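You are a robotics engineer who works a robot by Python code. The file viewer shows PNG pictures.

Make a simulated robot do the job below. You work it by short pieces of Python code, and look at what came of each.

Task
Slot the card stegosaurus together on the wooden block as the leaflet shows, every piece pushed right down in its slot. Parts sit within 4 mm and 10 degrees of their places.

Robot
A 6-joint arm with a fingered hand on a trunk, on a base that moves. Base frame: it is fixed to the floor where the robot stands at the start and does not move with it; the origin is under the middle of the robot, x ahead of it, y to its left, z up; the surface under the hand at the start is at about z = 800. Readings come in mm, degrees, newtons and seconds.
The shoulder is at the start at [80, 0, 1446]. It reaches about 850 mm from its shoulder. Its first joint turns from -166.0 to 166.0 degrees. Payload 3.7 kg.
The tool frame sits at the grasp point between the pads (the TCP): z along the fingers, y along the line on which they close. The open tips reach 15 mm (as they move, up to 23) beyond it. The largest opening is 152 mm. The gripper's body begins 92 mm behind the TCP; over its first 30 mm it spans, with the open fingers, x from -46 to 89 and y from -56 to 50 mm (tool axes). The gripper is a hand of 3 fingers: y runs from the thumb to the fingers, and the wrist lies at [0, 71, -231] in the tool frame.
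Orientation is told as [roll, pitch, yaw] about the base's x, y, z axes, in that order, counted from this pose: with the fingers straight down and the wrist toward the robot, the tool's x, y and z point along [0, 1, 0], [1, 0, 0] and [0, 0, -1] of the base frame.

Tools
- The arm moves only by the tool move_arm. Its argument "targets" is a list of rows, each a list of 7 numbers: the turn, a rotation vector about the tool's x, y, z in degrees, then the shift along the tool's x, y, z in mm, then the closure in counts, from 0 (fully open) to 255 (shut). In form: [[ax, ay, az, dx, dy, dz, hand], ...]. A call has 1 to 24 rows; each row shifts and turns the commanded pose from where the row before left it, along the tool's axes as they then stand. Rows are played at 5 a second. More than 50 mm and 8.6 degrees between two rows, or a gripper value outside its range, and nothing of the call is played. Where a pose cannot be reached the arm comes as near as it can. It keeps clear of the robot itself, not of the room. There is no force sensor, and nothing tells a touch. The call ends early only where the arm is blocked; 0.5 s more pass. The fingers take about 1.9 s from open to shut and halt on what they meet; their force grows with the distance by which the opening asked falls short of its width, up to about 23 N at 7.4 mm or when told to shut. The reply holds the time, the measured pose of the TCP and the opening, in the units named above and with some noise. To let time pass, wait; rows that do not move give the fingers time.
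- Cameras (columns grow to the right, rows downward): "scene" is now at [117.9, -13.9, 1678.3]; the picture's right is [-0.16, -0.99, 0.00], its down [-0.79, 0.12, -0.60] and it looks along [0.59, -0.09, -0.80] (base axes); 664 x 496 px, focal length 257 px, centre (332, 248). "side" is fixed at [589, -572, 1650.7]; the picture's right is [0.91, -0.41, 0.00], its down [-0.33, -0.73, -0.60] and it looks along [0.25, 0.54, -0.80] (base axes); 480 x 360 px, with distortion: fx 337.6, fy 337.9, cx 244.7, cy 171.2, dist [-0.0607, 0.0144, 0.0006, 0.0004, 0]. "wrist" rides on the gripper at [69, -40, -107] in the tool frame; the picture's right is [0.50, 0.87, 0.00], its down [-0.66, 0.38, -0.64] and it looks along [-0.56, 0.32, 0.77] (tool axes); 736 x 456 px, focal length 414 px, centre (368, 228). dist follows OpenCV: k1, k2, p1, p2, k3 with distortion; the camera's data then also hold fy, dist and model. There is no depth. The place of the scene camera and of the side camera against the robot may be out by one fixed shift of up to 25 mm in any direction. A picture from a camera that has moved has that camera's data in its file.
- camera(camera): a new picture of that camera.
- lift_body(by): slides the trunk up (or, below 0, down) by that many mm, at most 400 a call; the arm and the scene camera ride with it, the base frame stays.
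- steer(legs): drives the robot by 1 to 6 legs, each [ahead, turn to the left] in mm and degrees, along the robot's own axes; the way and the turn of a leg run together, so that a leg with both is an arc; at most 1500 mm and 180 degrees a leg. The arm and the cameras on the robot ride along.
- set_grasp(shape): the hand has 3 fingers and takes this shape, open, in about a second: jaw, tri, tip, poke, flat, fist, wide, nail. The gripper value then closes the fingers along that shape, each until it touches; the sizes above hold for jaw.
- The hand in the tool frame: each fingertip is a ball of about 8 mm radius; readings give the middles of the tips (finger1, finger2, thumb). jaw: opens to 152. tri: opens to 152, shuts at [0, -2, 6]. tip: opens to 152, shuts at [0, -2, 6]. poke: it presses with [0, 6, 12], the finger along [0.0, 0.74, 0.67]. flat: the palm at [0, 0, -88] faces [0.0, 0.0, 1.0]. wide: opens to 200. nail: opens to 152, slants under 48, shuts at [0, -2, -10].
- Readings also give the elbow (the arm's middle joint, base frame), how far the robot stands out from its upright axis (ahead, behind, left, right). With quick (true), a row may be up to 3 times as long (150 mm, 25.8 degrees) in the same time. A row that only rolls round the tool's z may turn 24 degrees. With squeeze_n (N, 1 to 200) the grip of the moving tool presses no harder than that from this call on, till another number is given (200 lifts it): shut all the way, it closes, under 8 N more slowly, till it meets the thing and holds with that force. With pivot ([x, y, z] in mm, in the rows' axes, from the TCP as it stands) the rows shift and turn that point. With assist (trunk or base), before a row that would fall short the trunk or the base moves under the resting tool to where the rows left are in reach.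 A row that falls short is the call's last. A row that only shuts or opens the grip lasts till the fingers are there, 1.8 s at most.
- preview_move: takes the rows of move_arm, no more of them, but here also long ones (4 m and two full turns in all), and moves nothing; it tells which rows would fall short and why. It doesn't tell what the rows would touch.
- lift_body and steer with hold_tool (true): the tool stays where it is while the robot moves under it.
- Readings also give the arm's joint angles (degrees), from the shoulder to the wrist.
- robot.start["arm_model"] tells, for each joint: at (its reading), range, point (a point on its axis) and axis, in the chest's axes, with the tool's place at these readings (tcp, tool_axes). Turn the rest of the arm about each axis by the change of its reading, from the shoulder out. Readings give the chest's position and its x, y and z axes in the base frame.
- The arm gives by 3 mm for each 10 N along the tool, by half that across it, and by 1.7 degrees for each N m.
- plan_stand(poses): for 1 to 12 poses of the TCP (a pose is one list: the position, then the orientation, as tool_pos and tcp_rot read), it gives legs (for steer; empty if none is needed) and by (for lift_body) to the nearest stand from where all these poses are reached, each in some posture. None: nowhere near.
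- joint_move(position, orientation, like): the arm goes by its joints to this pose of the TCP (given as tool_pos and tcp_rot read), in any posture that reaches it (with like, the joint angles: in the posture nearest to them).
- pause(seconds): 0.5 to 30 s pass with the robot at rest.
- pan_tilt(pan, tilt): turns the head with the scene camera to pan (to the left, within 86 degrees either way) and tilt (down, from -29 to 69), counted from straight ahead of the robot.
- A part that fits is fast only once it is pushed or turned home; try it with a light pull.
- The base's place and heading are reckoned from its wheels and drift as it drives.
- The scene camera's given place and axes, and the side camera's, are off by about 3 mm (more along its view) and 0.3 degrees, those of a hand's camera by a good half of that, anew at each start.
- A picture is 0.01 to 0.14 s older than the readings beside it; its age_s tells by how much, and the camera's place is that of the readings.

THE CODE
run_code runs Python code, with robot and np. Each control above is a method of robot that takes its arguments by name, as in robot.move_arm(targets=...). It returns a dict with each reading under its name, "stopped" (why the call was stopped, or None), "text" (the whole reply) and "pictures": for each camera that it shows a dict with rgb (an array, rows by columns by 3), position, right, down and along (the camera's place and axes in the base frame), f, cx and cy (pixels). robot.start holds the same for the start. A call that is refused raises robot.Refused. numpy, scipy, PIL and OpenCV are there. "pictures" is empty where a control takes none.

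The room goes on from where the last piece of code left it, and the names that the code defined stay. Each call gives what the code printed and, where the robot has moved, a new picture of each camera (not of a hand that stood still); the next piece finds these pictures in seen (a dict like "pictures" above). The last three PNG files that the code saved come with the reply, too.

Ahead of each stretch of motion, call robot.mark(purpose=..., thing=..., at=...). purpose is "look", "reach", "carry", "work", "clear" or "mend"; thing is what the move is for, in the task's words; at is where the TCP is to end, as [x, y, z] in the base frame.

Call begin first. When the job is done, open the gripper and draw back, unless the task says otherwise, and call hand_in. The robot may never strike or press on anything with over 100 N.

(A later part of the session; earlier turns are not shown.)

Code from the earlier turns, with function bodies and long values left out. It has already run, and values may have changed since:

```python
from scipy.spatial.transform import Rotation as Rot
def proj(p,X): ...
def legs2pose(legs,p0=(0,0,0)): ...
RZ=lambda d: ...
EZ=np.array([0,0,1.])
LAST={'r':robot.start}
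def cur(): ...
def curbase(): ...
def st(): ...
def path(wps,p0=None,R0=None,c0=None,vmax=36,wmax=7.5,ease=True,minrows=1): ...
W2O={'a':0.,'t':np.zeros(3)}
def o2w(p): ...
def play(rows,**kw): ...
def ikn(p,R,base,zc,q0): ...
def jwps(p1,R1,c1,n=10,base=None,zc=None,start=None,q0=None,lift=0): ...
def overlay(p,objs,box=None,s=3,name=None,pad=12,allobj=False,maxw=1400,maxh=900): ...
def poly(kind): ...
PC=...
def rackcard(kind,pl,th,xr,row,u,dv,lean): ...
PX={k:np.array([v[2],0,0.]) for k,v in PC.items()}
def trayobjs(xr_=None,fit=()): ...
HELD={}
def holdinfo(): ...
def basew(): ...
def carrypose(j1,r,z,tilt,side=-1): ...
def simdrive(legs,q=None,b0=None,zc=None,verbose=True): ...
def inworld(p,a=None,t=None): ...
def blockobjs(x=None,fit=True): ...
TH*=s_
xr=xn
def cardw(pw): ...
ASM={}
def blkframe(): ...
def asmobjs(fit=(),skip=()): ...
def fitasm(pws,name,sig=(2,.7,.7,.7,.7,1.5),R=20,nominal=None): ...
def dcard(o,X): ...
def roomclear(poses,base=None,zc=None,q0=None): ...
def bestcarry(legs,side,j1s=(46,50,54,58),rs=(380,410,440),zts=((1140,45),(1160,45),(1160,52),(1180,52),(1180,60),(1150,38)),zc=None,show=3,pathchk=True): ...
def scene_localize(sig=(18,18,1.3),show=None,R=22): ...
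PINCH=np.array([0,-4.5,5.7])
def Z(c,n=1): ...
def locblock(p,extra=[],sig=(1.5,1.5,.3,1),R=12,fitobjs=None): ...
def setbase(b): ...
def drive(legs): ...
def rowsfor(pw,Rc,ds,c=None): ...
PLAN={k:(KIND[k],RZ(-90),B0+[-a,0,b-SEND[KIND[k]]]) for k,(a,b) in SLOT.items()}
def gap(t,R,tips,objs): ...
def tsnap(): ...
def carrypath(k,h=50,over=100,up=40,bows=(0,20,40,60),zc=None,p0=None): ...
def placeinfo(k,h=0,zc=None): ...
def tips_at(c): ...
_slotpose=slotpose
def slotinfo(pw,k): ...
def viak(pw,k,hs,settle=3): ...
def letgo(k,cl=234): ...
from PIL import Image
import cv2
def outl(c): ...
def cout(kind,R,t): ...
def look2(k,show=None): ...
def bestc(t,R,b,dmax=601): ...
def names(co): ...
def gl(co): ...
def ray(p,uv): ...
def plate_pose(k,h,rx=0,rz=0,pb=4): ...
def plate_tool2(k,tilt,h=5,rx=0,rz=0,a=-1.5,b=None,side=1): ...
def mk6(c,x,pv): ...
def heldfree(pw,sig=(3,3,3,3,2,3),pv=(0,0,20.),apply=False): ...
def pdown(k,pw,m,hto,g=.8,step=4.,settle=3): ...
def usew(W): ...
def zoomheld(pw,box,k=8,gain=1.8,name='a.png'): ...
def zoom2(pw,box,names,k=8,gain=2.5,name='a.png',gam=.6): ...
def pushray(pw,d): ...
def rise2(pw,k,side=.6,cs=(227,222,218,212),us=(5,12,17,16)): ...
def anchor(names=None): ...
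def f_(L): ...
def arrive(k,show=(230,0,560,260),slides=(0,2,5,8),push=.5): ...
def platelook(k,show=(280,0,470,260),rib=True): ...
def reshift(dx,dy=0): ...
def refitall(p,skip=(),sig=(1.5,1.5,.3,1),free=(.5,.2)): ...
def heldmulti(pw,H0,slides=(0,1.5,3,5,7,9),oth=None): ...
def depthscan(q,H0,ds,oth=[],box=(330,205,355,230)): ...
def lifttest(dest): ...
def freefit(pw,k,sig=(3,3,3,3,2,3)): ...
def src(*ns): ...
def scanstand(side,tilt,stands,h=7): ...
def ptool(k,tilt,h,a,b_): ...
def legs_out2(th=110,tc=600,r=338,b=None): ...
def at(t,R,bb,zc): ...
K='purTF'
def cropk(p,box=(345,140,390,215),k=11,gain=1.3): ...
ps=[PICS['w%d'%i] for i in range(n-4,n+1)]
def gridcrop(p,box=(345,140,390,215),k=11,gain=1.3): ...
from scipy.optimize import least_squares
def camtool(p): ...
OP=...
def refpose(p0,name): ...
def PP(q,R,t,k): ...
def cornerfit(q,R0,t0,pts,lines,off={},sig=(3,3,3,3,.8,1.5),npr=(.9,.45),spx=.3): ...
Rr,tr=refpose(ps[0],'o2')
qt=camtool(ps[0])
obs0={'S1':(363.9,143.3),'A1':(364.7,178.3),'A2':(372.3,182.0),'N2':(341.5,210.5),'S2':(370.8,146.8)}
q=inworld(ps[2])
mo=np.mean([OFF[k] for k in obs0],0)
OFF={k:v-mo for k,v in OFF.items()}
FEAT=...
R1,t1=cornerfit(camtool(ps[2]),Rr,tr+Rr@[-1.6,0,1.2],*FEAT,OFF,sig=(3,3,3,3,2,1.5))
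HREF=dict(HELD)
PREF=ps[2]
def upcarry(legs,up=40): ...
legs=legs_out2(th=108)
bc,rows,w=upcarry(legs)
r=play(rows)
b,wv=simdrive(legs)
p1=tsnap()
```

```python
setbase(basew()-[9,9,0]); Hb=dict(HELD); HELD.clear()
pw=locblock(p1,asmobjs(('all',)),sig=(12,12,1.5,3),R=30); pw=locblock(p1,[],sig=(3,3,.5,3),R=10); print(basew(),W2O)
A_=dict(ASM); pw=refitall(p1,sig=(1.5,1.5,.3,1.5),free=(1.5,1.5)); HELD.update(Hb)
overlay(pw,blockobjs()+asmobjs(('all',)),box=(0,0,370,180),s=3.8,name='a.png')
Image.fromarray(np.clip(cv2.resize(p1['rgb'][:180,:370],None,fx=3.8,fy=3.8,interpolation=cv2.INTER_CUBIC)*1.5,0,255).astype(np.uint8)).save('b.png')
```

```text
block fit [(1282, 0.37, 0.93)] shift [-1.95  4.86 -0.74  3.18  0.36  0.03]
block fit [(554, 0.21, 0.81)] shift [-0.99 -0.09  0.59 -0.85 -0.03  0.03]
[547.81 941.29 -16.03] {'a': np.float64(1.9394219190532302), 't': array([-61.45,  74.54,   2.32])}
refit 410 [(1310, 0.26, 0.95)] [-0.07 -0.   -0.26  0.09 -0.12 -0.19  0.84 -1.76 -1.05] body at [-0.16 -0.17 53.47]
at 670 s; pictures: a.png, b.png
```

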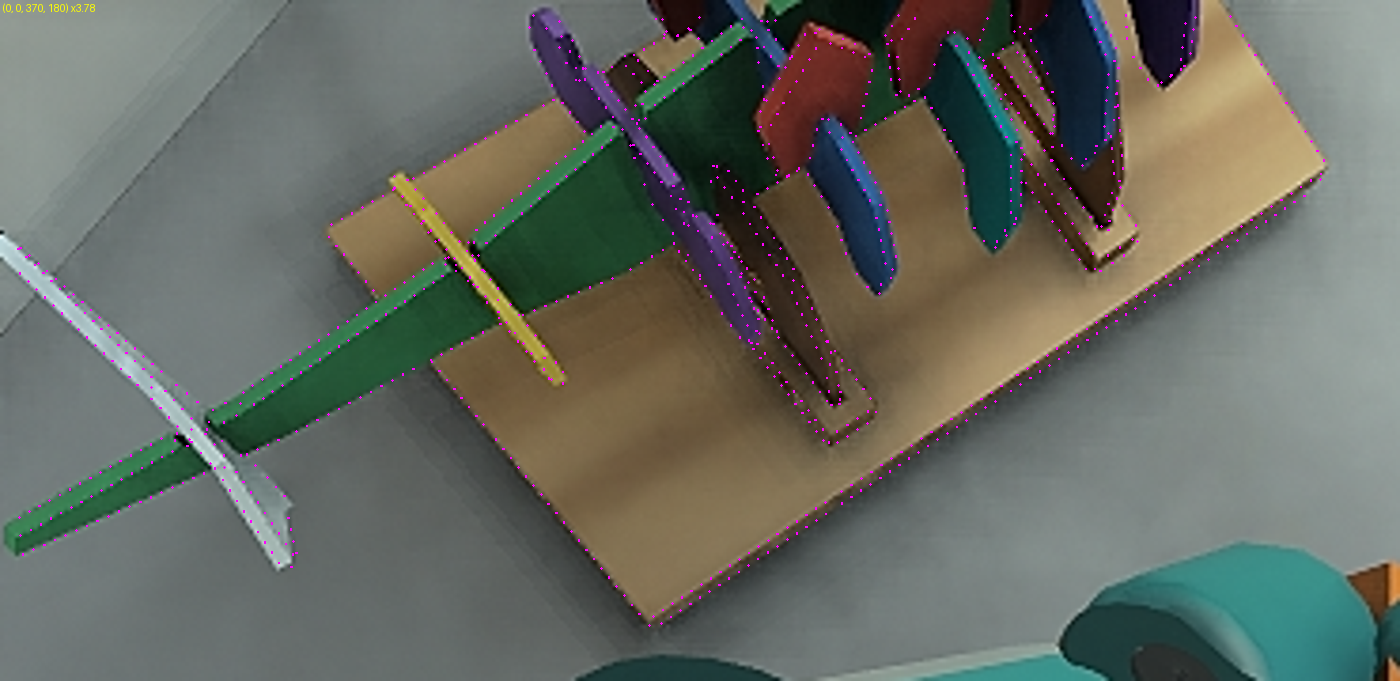

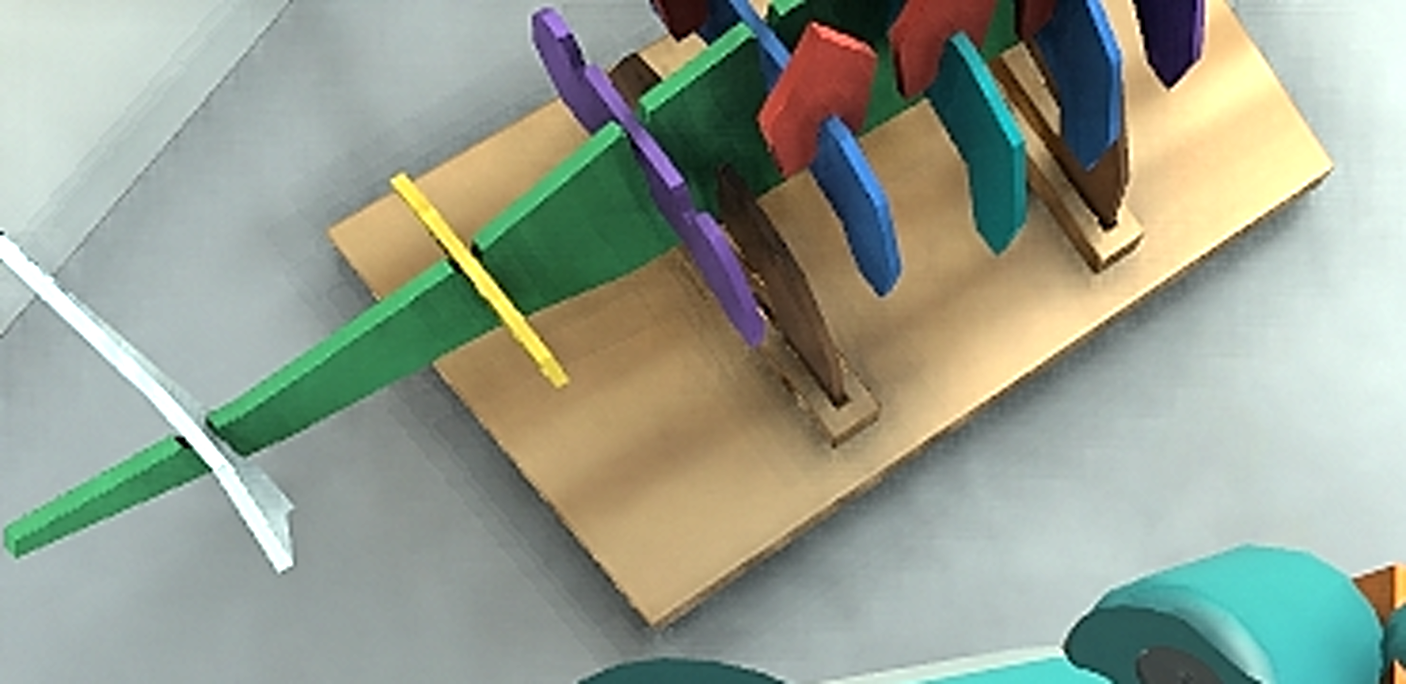

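```python
for k in('purTF','purTW'): PLAN[k]=(PLAN[k][0],RZ(180),PLAN[k][2])
for k in('body','purT','legT','yelT','spk'):
    sg={'leg':(1,.2,.2,.3,.3,.2),'body':(1,.2,.3,1,.4,.2)}.get(ASM[k][0],(1.5,1.5,3,.7,.7,.4)); fitasm([pw],k,sig=sg,R=6)
FEAT=({'S1':(366.8,147.8),'A1':(366.6,183.1),'A2':(374.9,186.2)},[(('A2','N2'),(363.0,197.2)),(('S1','B1'),(355.8,151.8))])
R1,t1=cornerfit(camtool(p1),HREF['R'],HREF['t'],*FEAT,OFF,sig=(2,3,2,3,1,1.2)); HELD.update(R=R1,t=t1); print(holdinfo())
im=gridcrop(p1,(340,135,390,215),10,gain=1).astype(float); zoom2(pw,(340,135,390,215),[],k=10,gain=1.3,name='b.png',gam=.6)
for h in(7,45,90): placeinfo(K,h)
res=carrypath(K,h=45,over=90,up=0,bows=(0,20))
overlay(pw,blockobjs()+asmobjs(('all',)),box=(80,0,260,130),s=6,name='a.png')
```

```text
coarse [0.97] fit [(335, 0.09, 0.99)]
body change [ 0.03 -0.13 -0.13  0.37 -0.12 -0.04] sd [0.06 0.15 0.06 0.17 0.09 0.19] -> at [-0.52 -0.05 53.43] rot [ 0.21 -0.08 -0.39] off [-0.22 -0.25  0.33]
coarse [0.89] fit [(120, 0.09, 0.94)]
purT change [ 0.29  0.33  0.14 -0.13 -0.08 -0.02] sd [0.13 0.43 0.12 0.34 0.11 0.39] -> at [59.65 -0.31 67.21] rot [ 0.05 -0.36 -0.22] off [ 0.25 -0.51  0.81]
coarse [0.66] fit [(93, 0.15, 0.95)]
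legT change [ 0.52 -0.01  0.15  0.01 -0.12  0.02] sd [0.16 0.17 0.14 0.21 0.19 0.2 ] -> at [44.6  -0.26  1.02] rot [0.13 0.11 0.1 ] off [-0.03 -0.26  0.32]
coarse [0.99] fit [(88, 0.14, 1.0)]
yelT change [-0.71  0.43 -0.56  0.08 -0.41 -0.01] sd [0.29 0.86 0.27 0.42 0.14 0.39] -> at [99.07 -0.07 73.56] rot [-0.96  0.68  0.17] off [-0.43 -0.27  0.96]
coarse [0.96] fit [(143, 0.08, 0.99)]
spk change [-0.83  0.51 -0.3   0.22 -0.28  0.03] sd [0.17 0.47 0.14 0.42 0.11 0.39] -> at [159.15  -0.73  70.49] rot [-0.04 -0.14  0.8 ] off [-0.15 -0.93  0.99]
x [-0.52 -0.    0.07  1.19  0.07 -0.38] sd [0.48 0.33 0.76 0.11 0.26 0.88] slot sd [0.24 0.37 0.88] res [-0.   0.1  0.8 -1.1 -1.2  0.7  0.8 -0.2 -0.3]
pinch in card [-1.79  0.76 29.03], normal in tool [-0.013, -1.0, 0.014], tilt 33.9
h 7 reach 534 [ 39.  29.   0.  71.   4. -49. 130.] {'leaf': 153, 'wall': 72, 'shelf': 176, 'handle': 187, 'table': 185} open {'body': 2.4, 'purT': 4.7, 'blueTF': 3.9} shut {'body': 4.3, 'purT': 5.0, 'blueTF': 8.0}
h 45 reach 515 [ 39.  30.   0.  78.   4. -57. 130.] {'leaf': 152, 'wall': 73, 'shelf': 138, 'handle': 186, 'table': 223} open {} shut {}
h 90 reach 497 [ 39.  32.   0.  84.   3. -65. 131.] {'leaf': 150, 'wall': 73, 'shelf': 93, 'handle': 184, 'table': 268} open {} shut {}
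0 {'leaf': 90, 'wall': 73, 'shelf': 51, 'handle': 185, 'table': 223, 'model': 22, 'held': 42, 'd': 515} 7
20 {'leaf': 88, 'wall': 73, 'shelf': 33, 'handle': 185, 'table': 223, 'model': 22, 'held': 41, 'd': 515} 8
at 670 s; pictures: b.png, a.png
```

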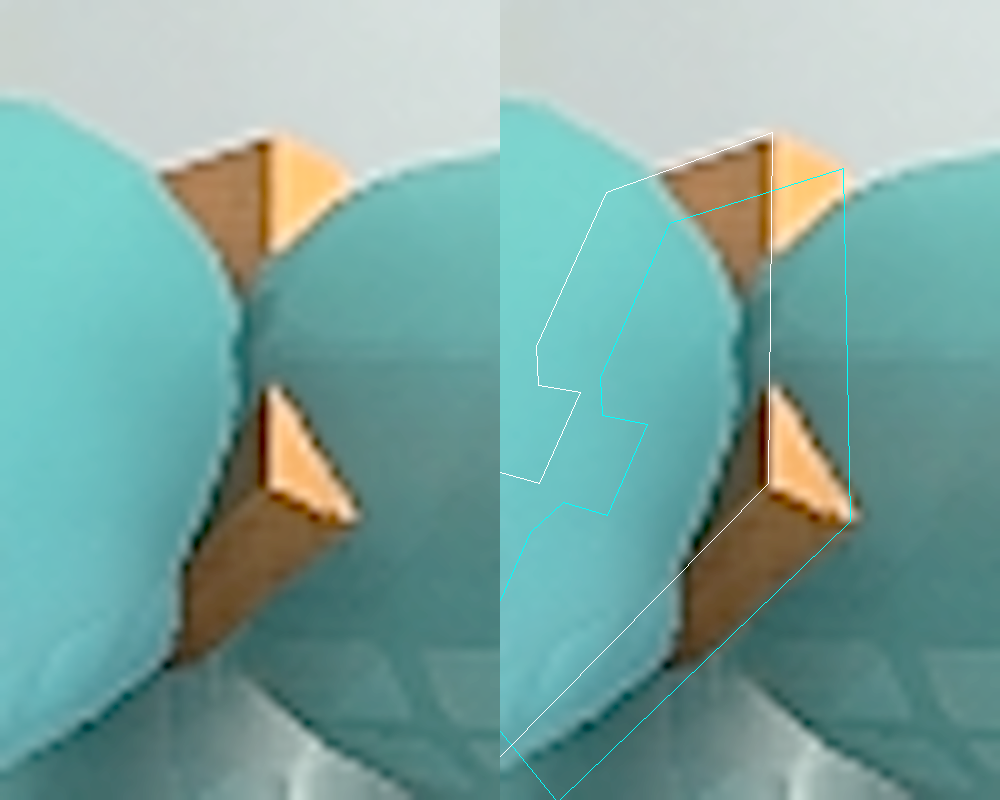

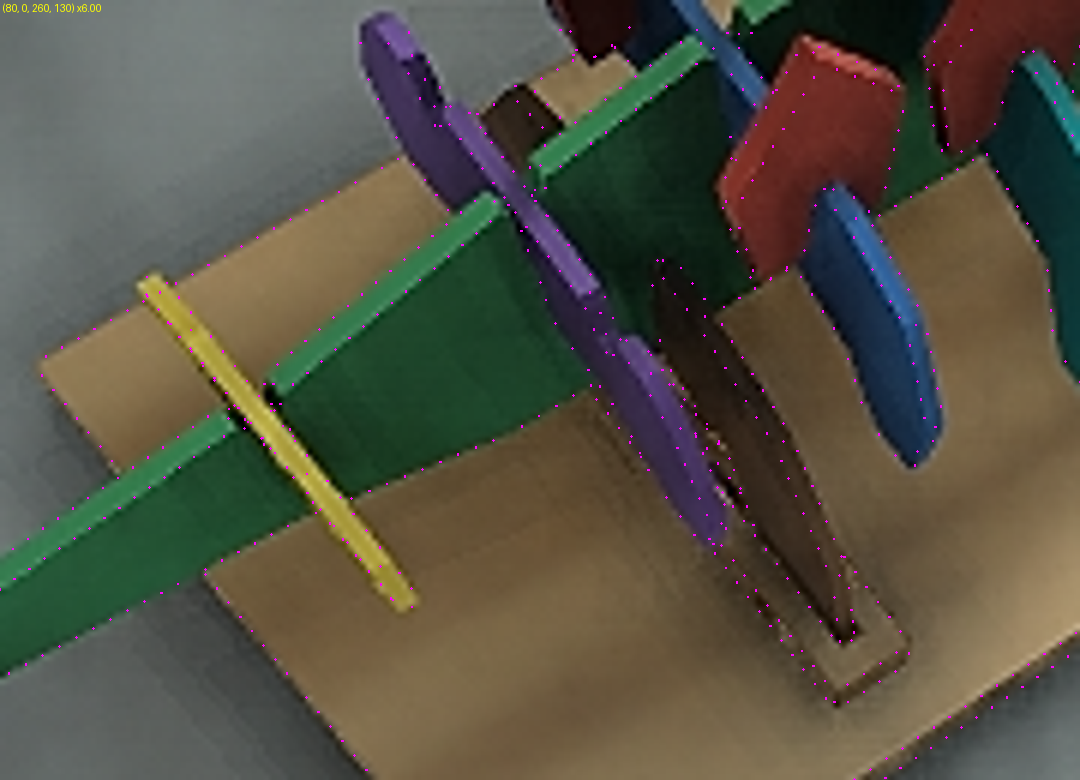

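```python
res=carrypath(K,h=40,over=85,up=0,bows=(0,)); rows=res[0][2]; assert res[0][0]>40
r=play(rows+Z(253,2)); assert not r.get('stopped')
def toplook(k,first=False,rib=True,box=(180,0,560,330),s=2.6):
    p=tsnap(); 
    if first:
        Hb=dict(HELD); HELD.clear(); locblock(p,asmobjs(('all',)),sig=(4,4,.5,2.5),R=20); HELD.update(Hb)
    pw=refitall(p,sig=(1.5,1.5,.3,1.5)); LAST['pw']=pw
    if rib: fitasm([pw],k[:-1],sig=(.4,.7,2,.4,.15,.2),R=6)
    m,r=slotinfo(pw,k); print('tool in odometry',LAST['r']['tool_pos'],LAST['r']['fingertips'],W2O['t'])
    overlay(pw,blockobjs()+asmobjs(('all',)),box=box,s=s,name='a.png')
    zb=(340,135,390,215); im=gridcrop(p,zb,10,gain=1); im=(np.clip(im*1.3/255,0,1)**.7*255).astype(np.uint8); im2=im.copy(); c=cardw(pw)
    for sgn in(-1,1):
        uv=proj(pw,cout('org',c.R,c.t+c.R[:,1]*1.4*sgn)); cv2.polylines(im2,[((uv-zb[:2]+.5)*10).astype(np.int32)],True,(0,255,255) if sgn<0 else (255,255,255),1)
    Image.fromarray(np.hstack([im,im2])).save('b.png'); return pw,m,r
pw,m,r=toplook(K,True)
```

```text
0 {'leaf': 90, 'wall': 73, 'shelf': 52, 'handle': 185, 'table': 218, 'model': 20, 'held': 38, 'd': 518} 7
block fit [(1237, 0.25, 0.91)] shift [ 1.75  0.28  0.15 -2.43 -0.1  -0.14]
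refit 222 [(1237, 0.29, 0.9)] [-0.39  0.07 -0.2  -0.49 -0.04  0.15  0.14  0.17  0.78] body at [-0.38  0.35 53.43]
coarse [0.92] fit [(73, 0.13, 0.95)]
purT change [-0.08 -0.13  0.    0.21 -0.02  0.02] sd [0.09 0.34 0.23 0.3  0.11 0.2 ] -> at [59.76 -0.32 67.23] rot [-0.03  0.29 -0.21] off [ 0.36 -0.52  0.83]
purTF at slot (along,across,height) [ 1.85 -3.22 41.36] rot [ 0.68 -0.12  0.25]
tool in odometry [897.0, 346.8, 993.9] [[3.9, 3.4, 4.8], [-4.9, 3.5, 4.4], [0.1, -10.5, 6.3]] [-61.28  80.17  -0.51]
at 672 s; pictures: scene, wrist, side, a.png, b.png
```

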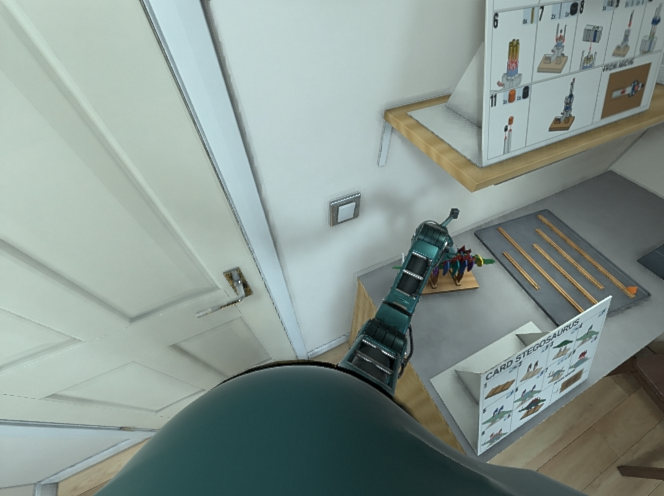

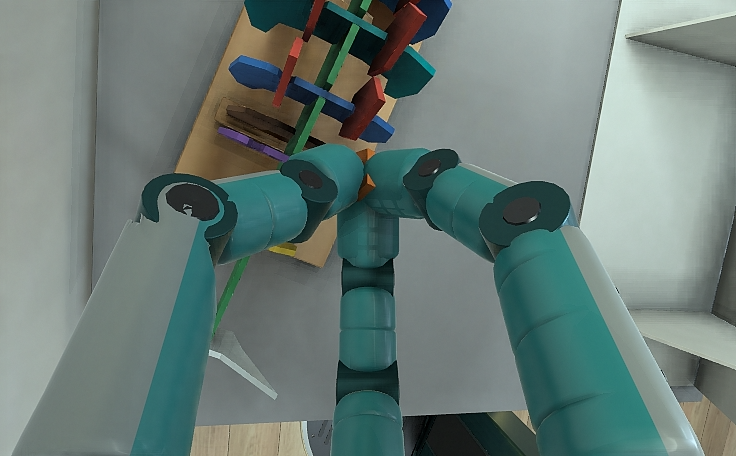

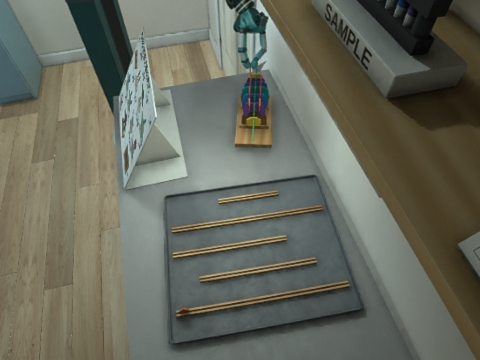

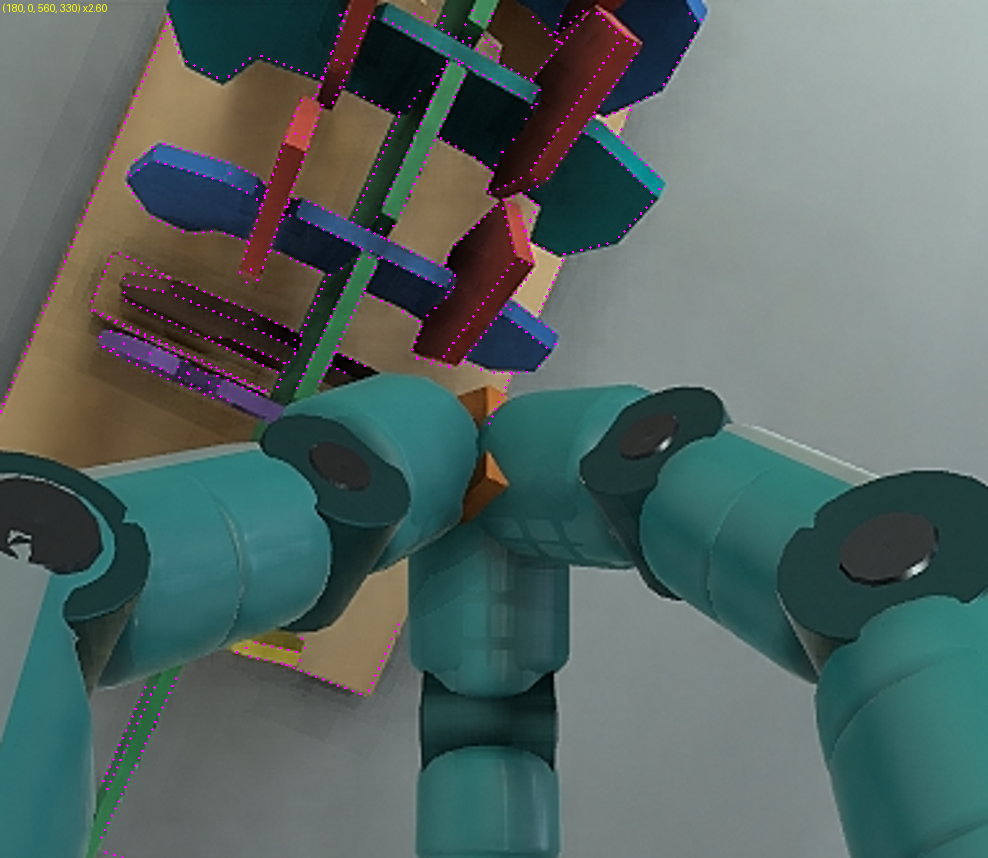

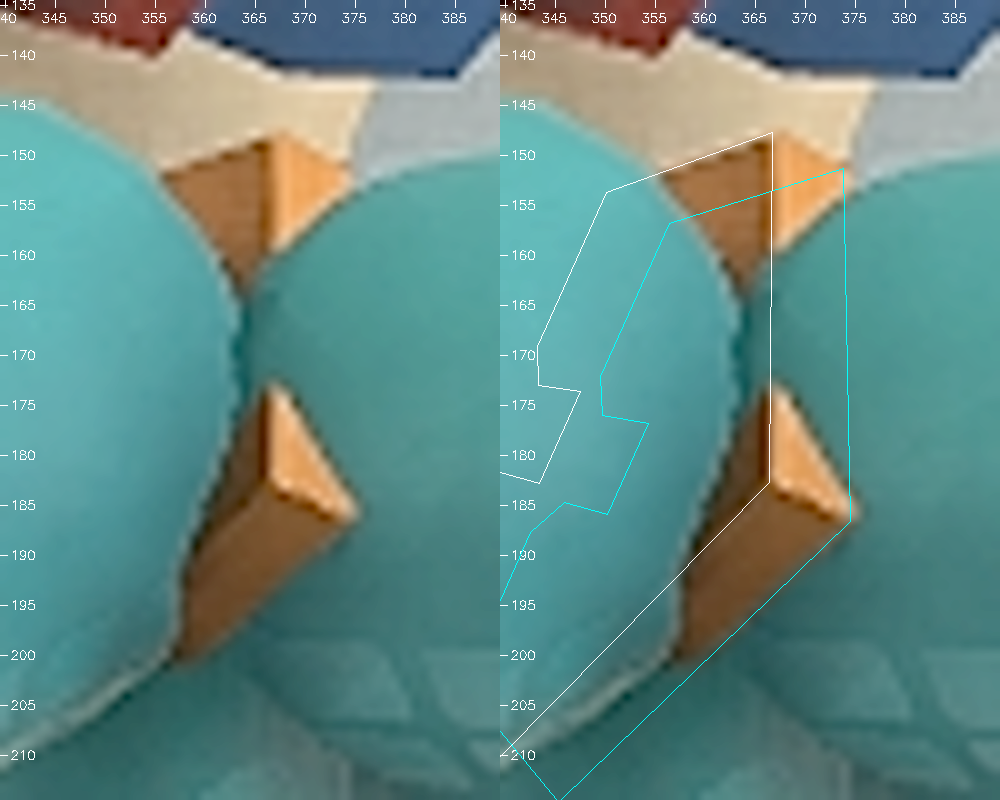

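```python
viak(pw,K,[33,22]); pw,m,r=toplook(K)
```

```text
refit 203 [(1316, 0.26, 0.92)] [ 0.31  0.2   0.19  0.53 -0.02 -0.13 -0.   -0.24 -0.71] body at [-0.39 -0.09 53.42]
coarse [0.91] fit [(82, 0.14, 0.95)]
purT change [ 0.07  0.12 -0.11 -0.18  0.02  0.  ] sd [0.08 0.23 0.21 0.19 0.1  0.2 ] -> at [59.78 -0.41 67.23] rot [ 0.04 -0.3  -0.33] off [ 0.38 -0.61  0.83]
purTF at slot (along,across,height) [ 0.02  0.19 21.  ] rot [-0.4  -0.01 -0.18]
tool in odometry [901.9, 346.8, 974.3] [[3.9, 3.4, 4.8], [-4.9, 3.5, 4.4], [0.1, -10.5, 6.3]] [-60.29  77.15   0.02]
at 673 s; pictures: scene, wrist, side, a.png, b.png
```

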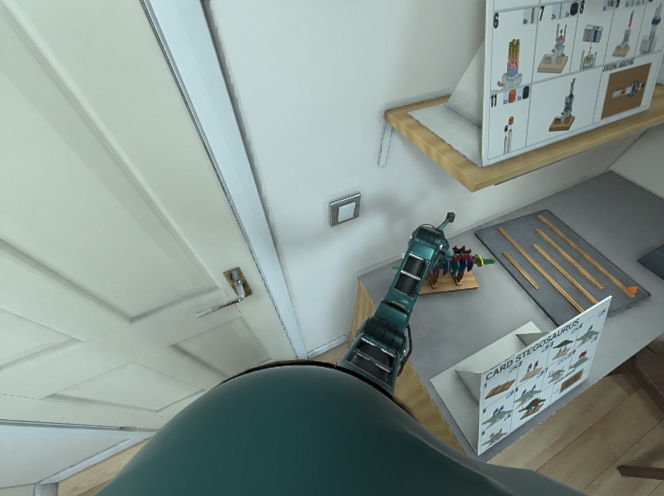

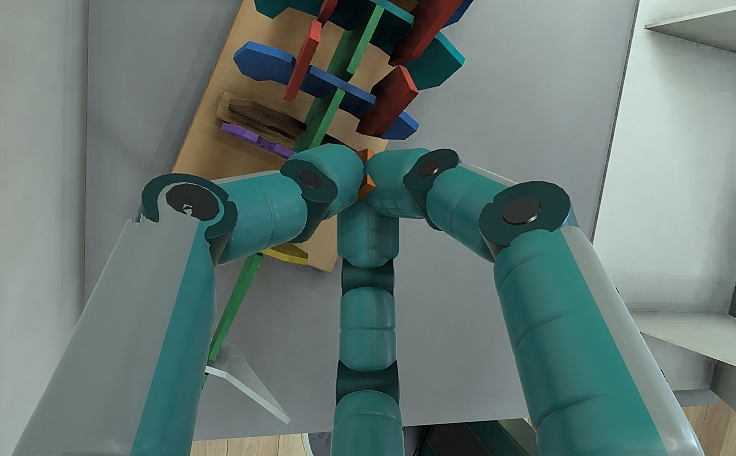

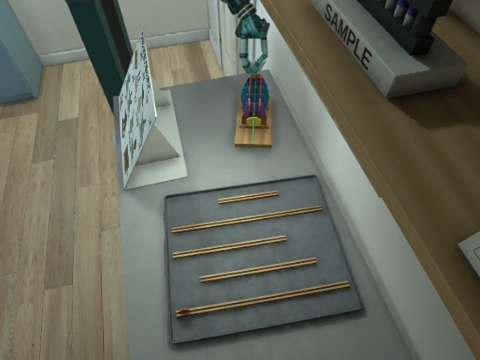

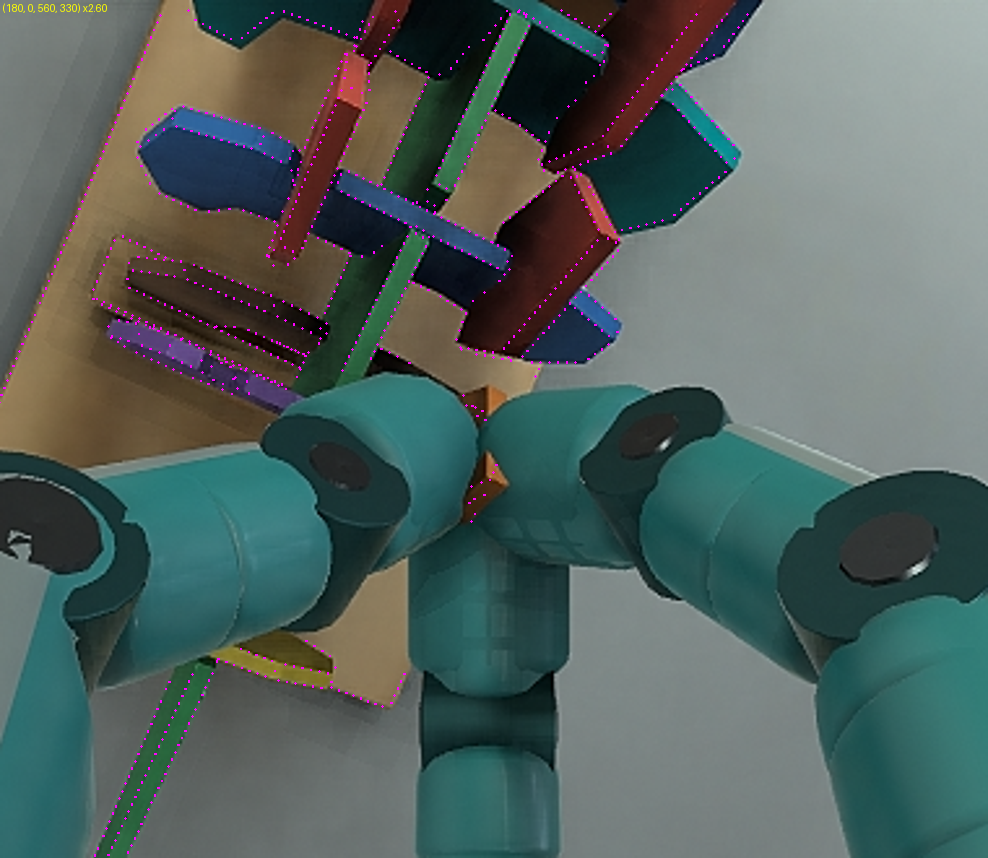

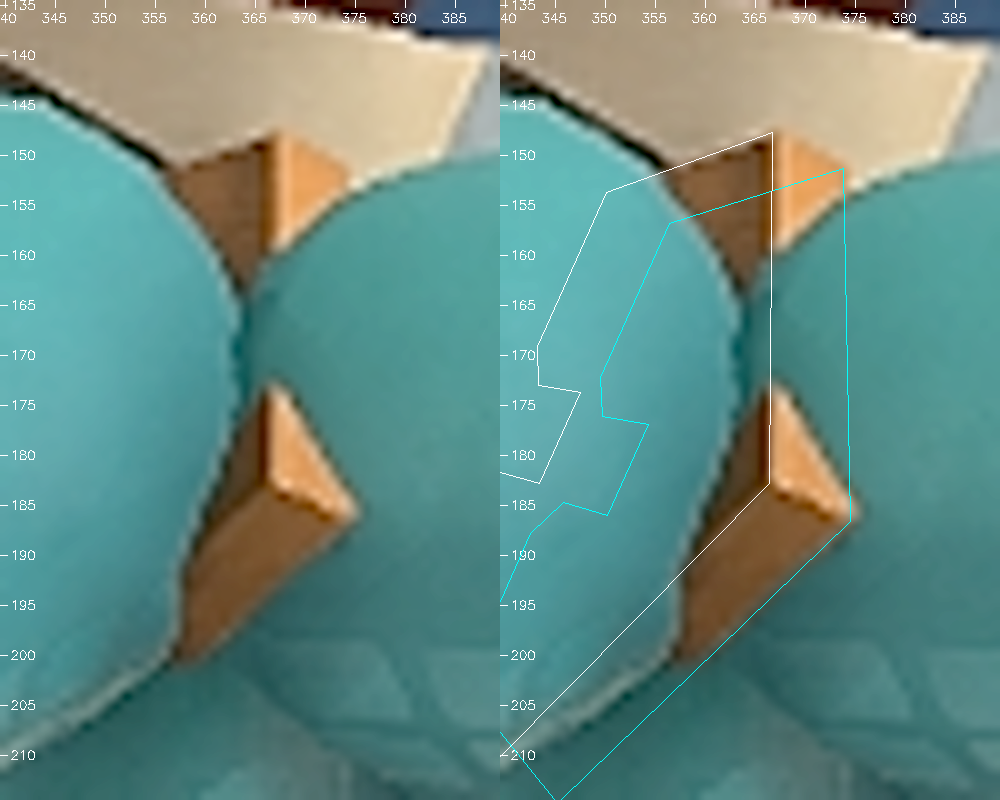

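```python
pdown(K,pw,m,13.0,g=.7); pw,m,r=toplook(K)
```

```text
refit 209 [(1324, 0.25, 0.91)] [ 0.72 -0.95  0.04 -0.43 -0.02 -0.11 -0.08 -0.18  0.01] body at [-0.46 -0.27 53.42]
coarse [0.89] fit [(94, 0.19, 0.95)]
purT change [ 0.06  0.1   0.08 -0.07 -0.04  0.02] sd [0.08 0.22 0.2  0.19 0.09 0.2 ] -> at [59.66 -0.52 67.25] rot [ 0.11 -0.2  -0.25] off [ 0.26 -0.72  0.85]
purTF at slot (along,across,height) [ 0.19  0.49 12.91] rot [-0.38 -0.04 -0.29]
tool in odometry [901.9, 346.9, 965.7] [[3.9, 3.4, 4.8], [-4.9, 3.5, 4.4], [0.1, -10.5, 6.3]] [-59.44  75.58  -0.41]
at 674 s; pictures: scene, wrist, side, a.png, b.png
```

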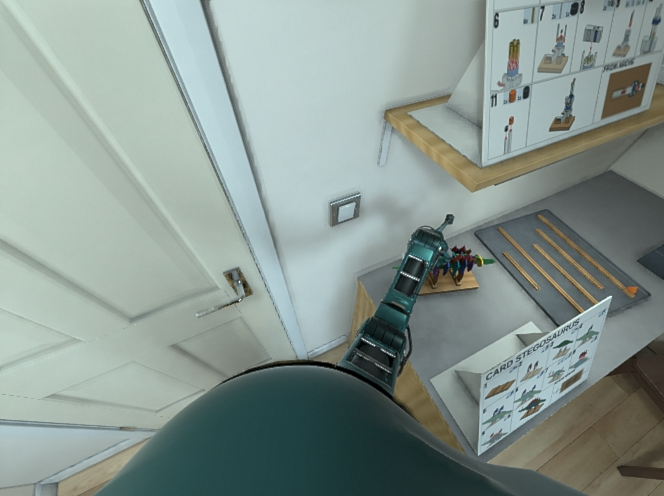

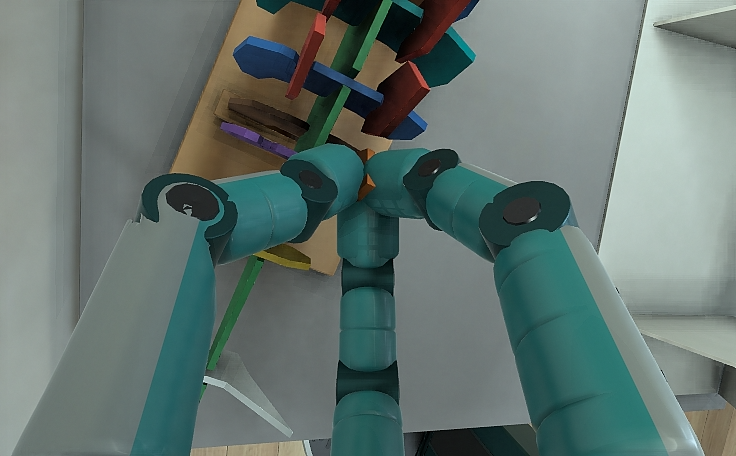

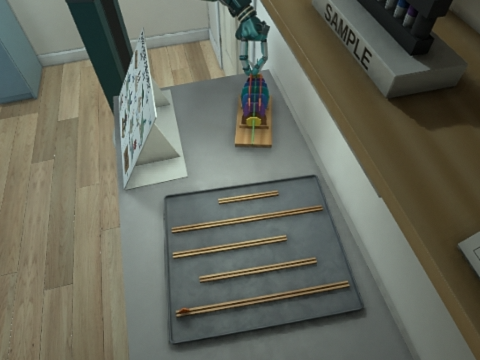

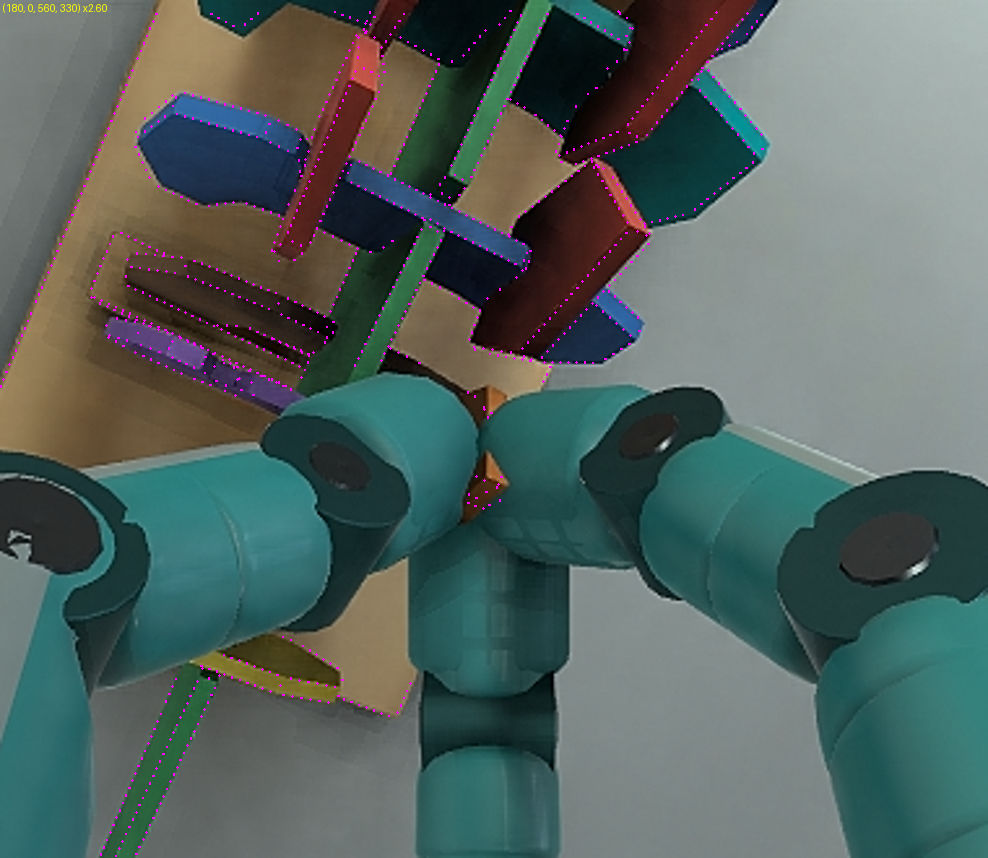

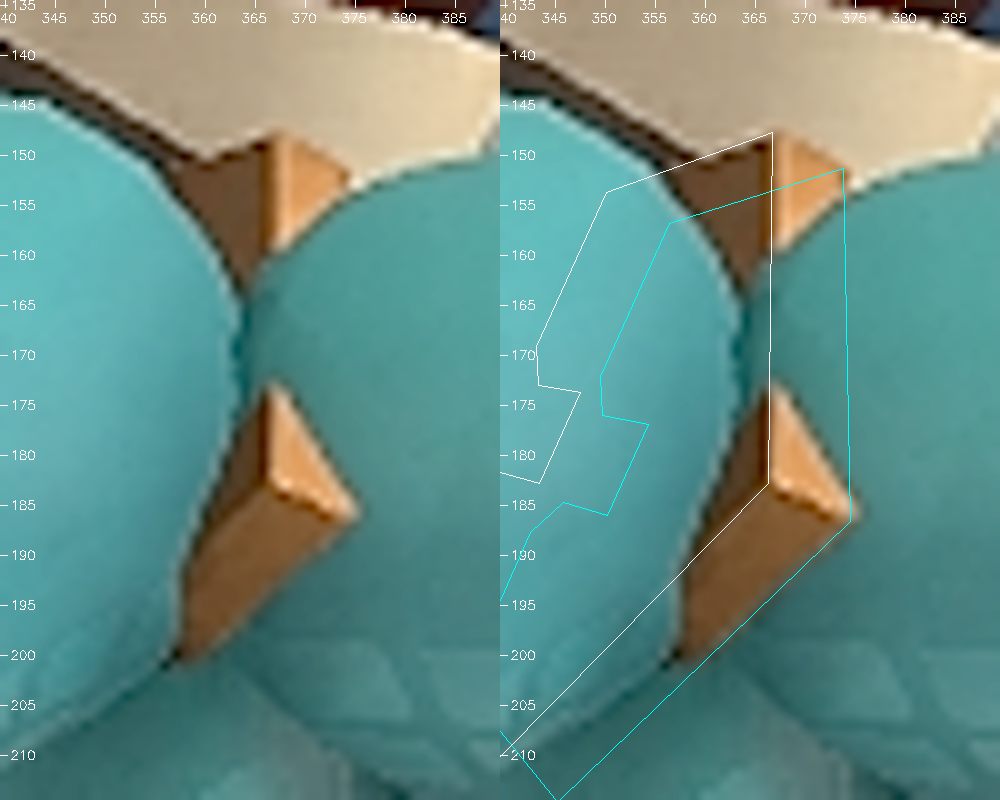

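```python
pdown(K,pw,m,6.8,g=.7,step=3); pw,m,r=toplook(K)
t0,R0=pw['tool']; print({a:v for a,v in gap(t0,R0,tips_at(231),asmobjs()).items() if v<6},{a:v for a,v in gap(t0,R0,LAST['r']['fingertips'],asmobjs()).items() if v<6})
```

```text
refit 186 [(1299, 0.24, 0.91)] [-2.26  1.8  -0.08  1.03  0.04 -0.19  0.07 -0.04  0.  ] body at [-0.39 -0.32 53.42]
coarse [0.86] fit [(101, 0.13, 0.94)]
purT change [-0.    0.   -0.62 -0.04  0.18  0.01] sd [0.07 0.2  0.17 0.17 0.08 0.2 ] -> at [59.91 -0.52 67.27] rot [ 0.1  -0.19 -0.87] off [ 0.51 -0.72  0.87]
purTF at slot (along,across,height) [-0.06 -0.2   7.58] rot [-0.37  0.03  0.33]
tool in odometry [901.7, 348.5, 961.5] [[3.9, 3.4, 4.8], [-4.9, 3.5, 4.4], [0.1, -10.5, 6.3]] [-61.97  78.63   0.62]
{'body': 3.0, 'purT': 5.1, 'blueTF': 4.4} {'body': 4.8, 'purT': 5.5}
at 676 s; pictures: scene, wrist, side, a.png, b.png
```

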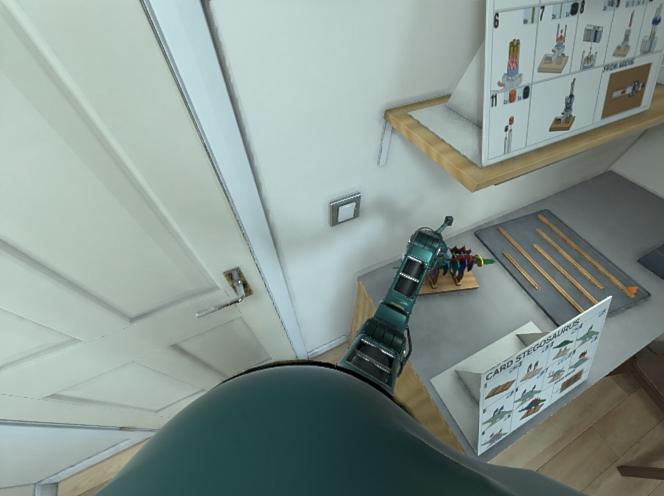

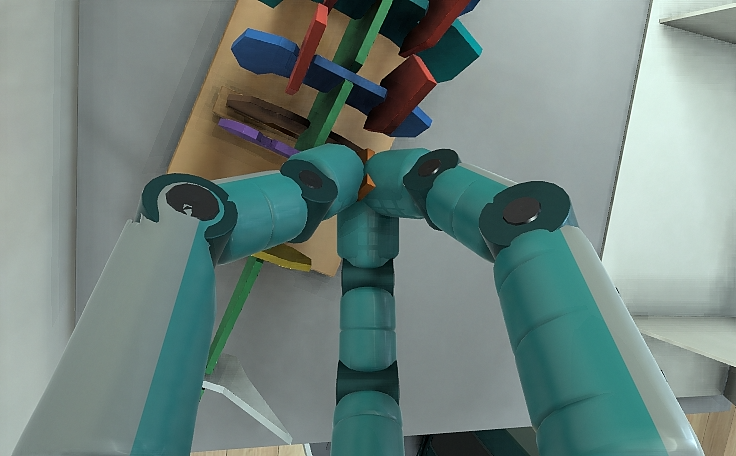

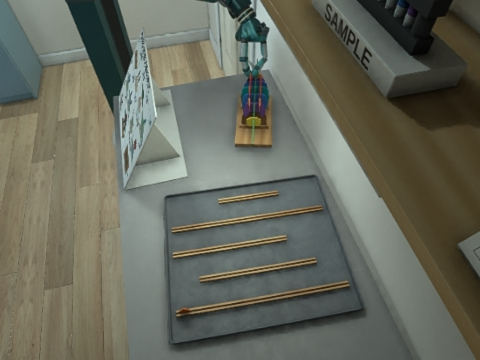

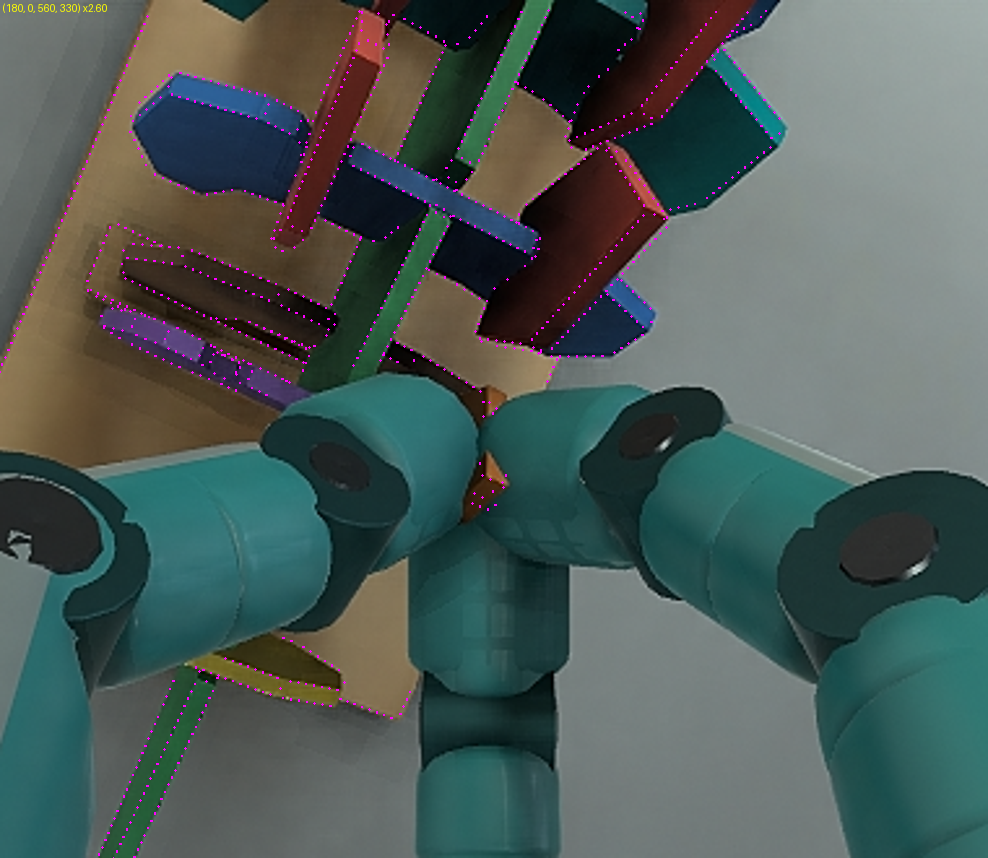

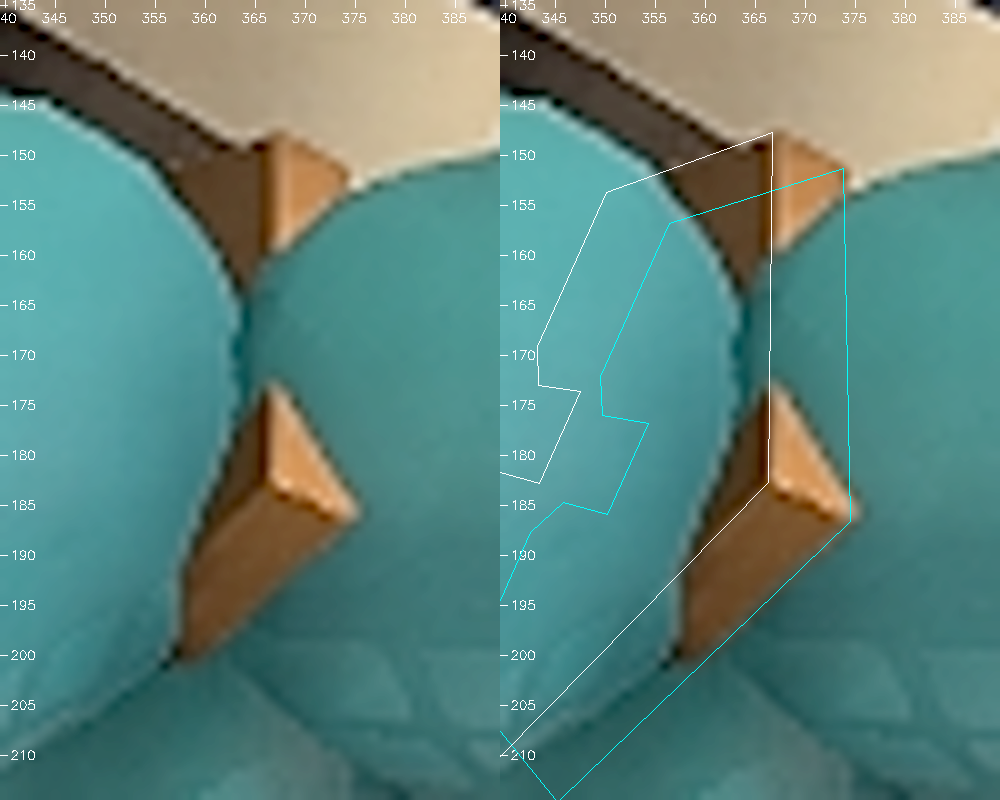

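```python
Rc,tc=_slotpose(K); play(rowsfor(pw,Rc,[(0.1,0.1,-1.5)],c=253)+Z(253,1))
letgo(K,cl=230)
p=tsnap(); pw=refitall(p,skip=(K,),sig=(1.5,1.5,.3,1.5)); LAST['pw']=pw
zoom2(pw,(310,125,410,225),[K,'purT'],k=7,gain=1.4,name='b.png',gam=.7)
c=freefit(pw,K)
t0,R0=pw['tool']; print({a:v for a,v in gap(t0,R0,LAST['r']['fingertips'],asmobjs()).items() if v<6})
```

```text
open [[13.0, 8.2, 5.4], [-12.3, 7.4, 6.1], [-0.1, -15.1, 6.3]]
refit 170 [(1341, 0.26, 0.89)] [ 2.01 -0.41  0.06 -0.88 -0.05 -0.06 -0.13 -0.1   0.02] body at [-0.52 -0.42 53.42]
purTF [(168, 0.13, 1.0)] at slot [ 0.21 -0.45 -1.25] rot [ 2.28  0.08 -0.76] sd [0.07 0.16 0.5 ]
{'body': 1.2, 'purT': 3.7, 'blueTF': 4.7, 'purTF': 1.2}
at 678 s; pictures: scene, wrist, side, b.png
```

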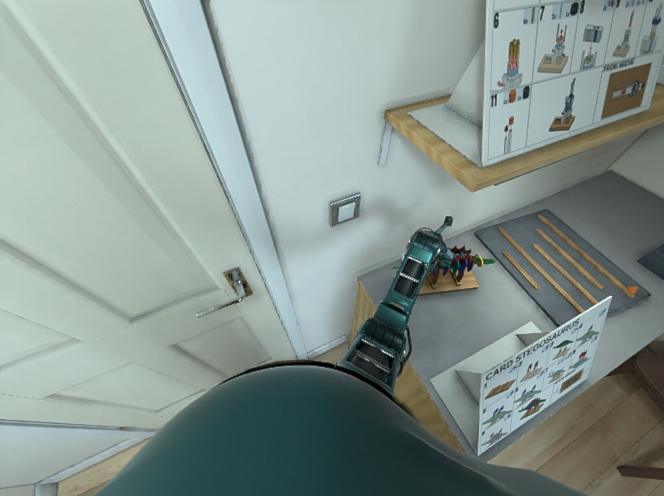

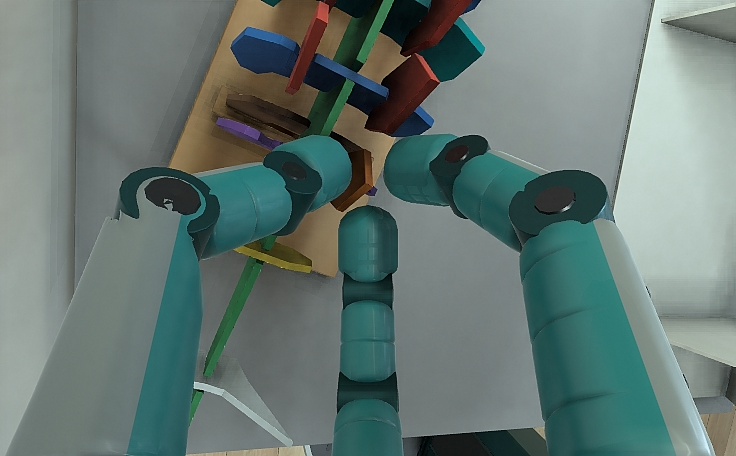

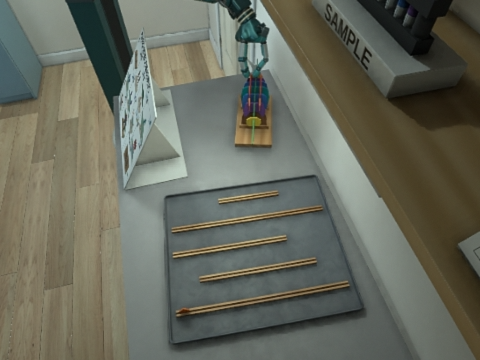

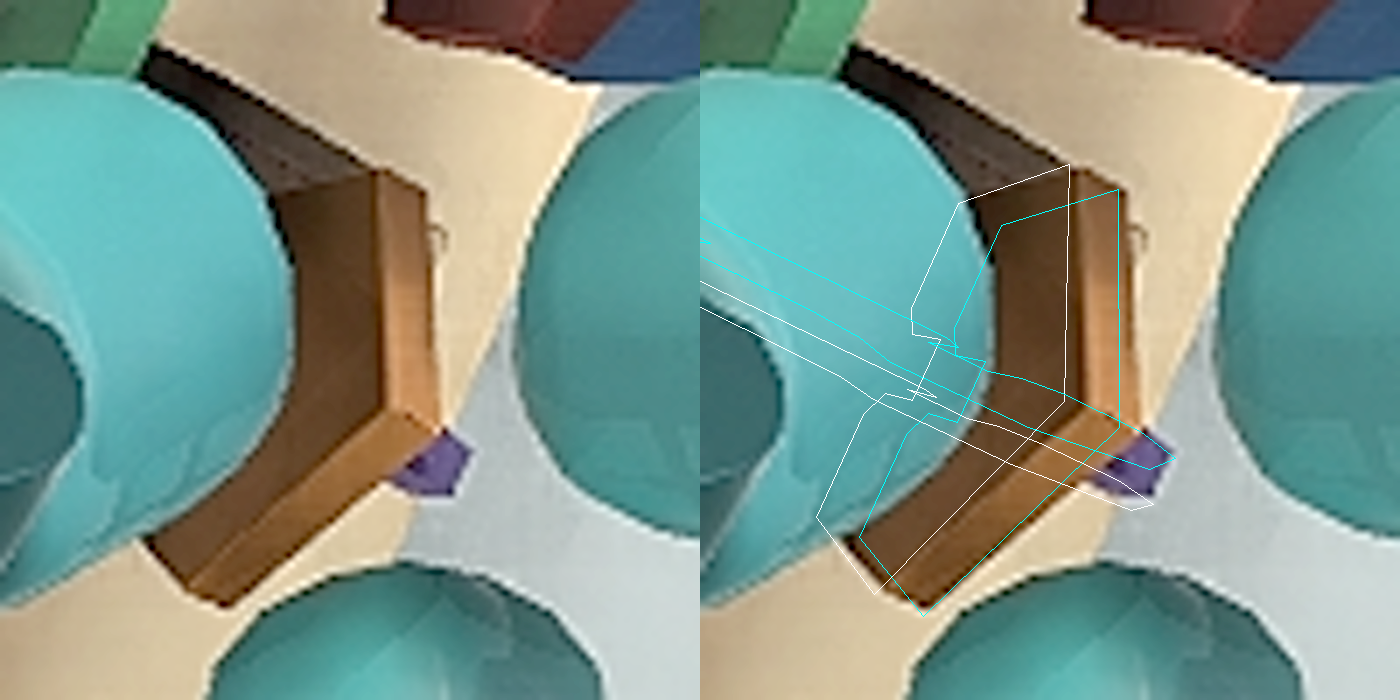

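```python
Rb,tb=blkframe(); ASM[K]=('org',Rb.T@c.R,Rb.T@(c.t+c.R[:,2]*1.0-tb)); anchor([K])
rise2(pw,K,side=-.3)
p=tsnap(); pw=refitall(p,skip=(K,),sig=(1.5,1.5,.3,1.5)); LAST['pw']=pw; c=freefit(pw,K)
overlay(pw,blockobjs()+asmobjs(('all',)),box=(180,0,560,330),s=2.6,name='a.png'); WL=(W2O['a'],W2O['t'].copy()); print(basew())
```

```text
purTF [ 0.21 -0.49 -0.25] [ 2.28  0.08 -0.76]
5 {'purTF': 2.7}
17 {}
34 {}
50 {}
refit 240 [(1303, 0.3, 0.92)] [-0.11  0.14 -0.11  0.19 -0.03 -0.12  0.01  0.09  0.14] body at [-0.51 -0.29 53.42]
purTF [(58, 0.05, 1.0)] at slot [ 0.33 -0.17  0.07] rot [ 2.18 -0.06 -0.78] sd [0.18 0.39 1.48]
[543.51 938.83 -15.82]
at 679 s; pictures: scene, wrist, side, a.png
```

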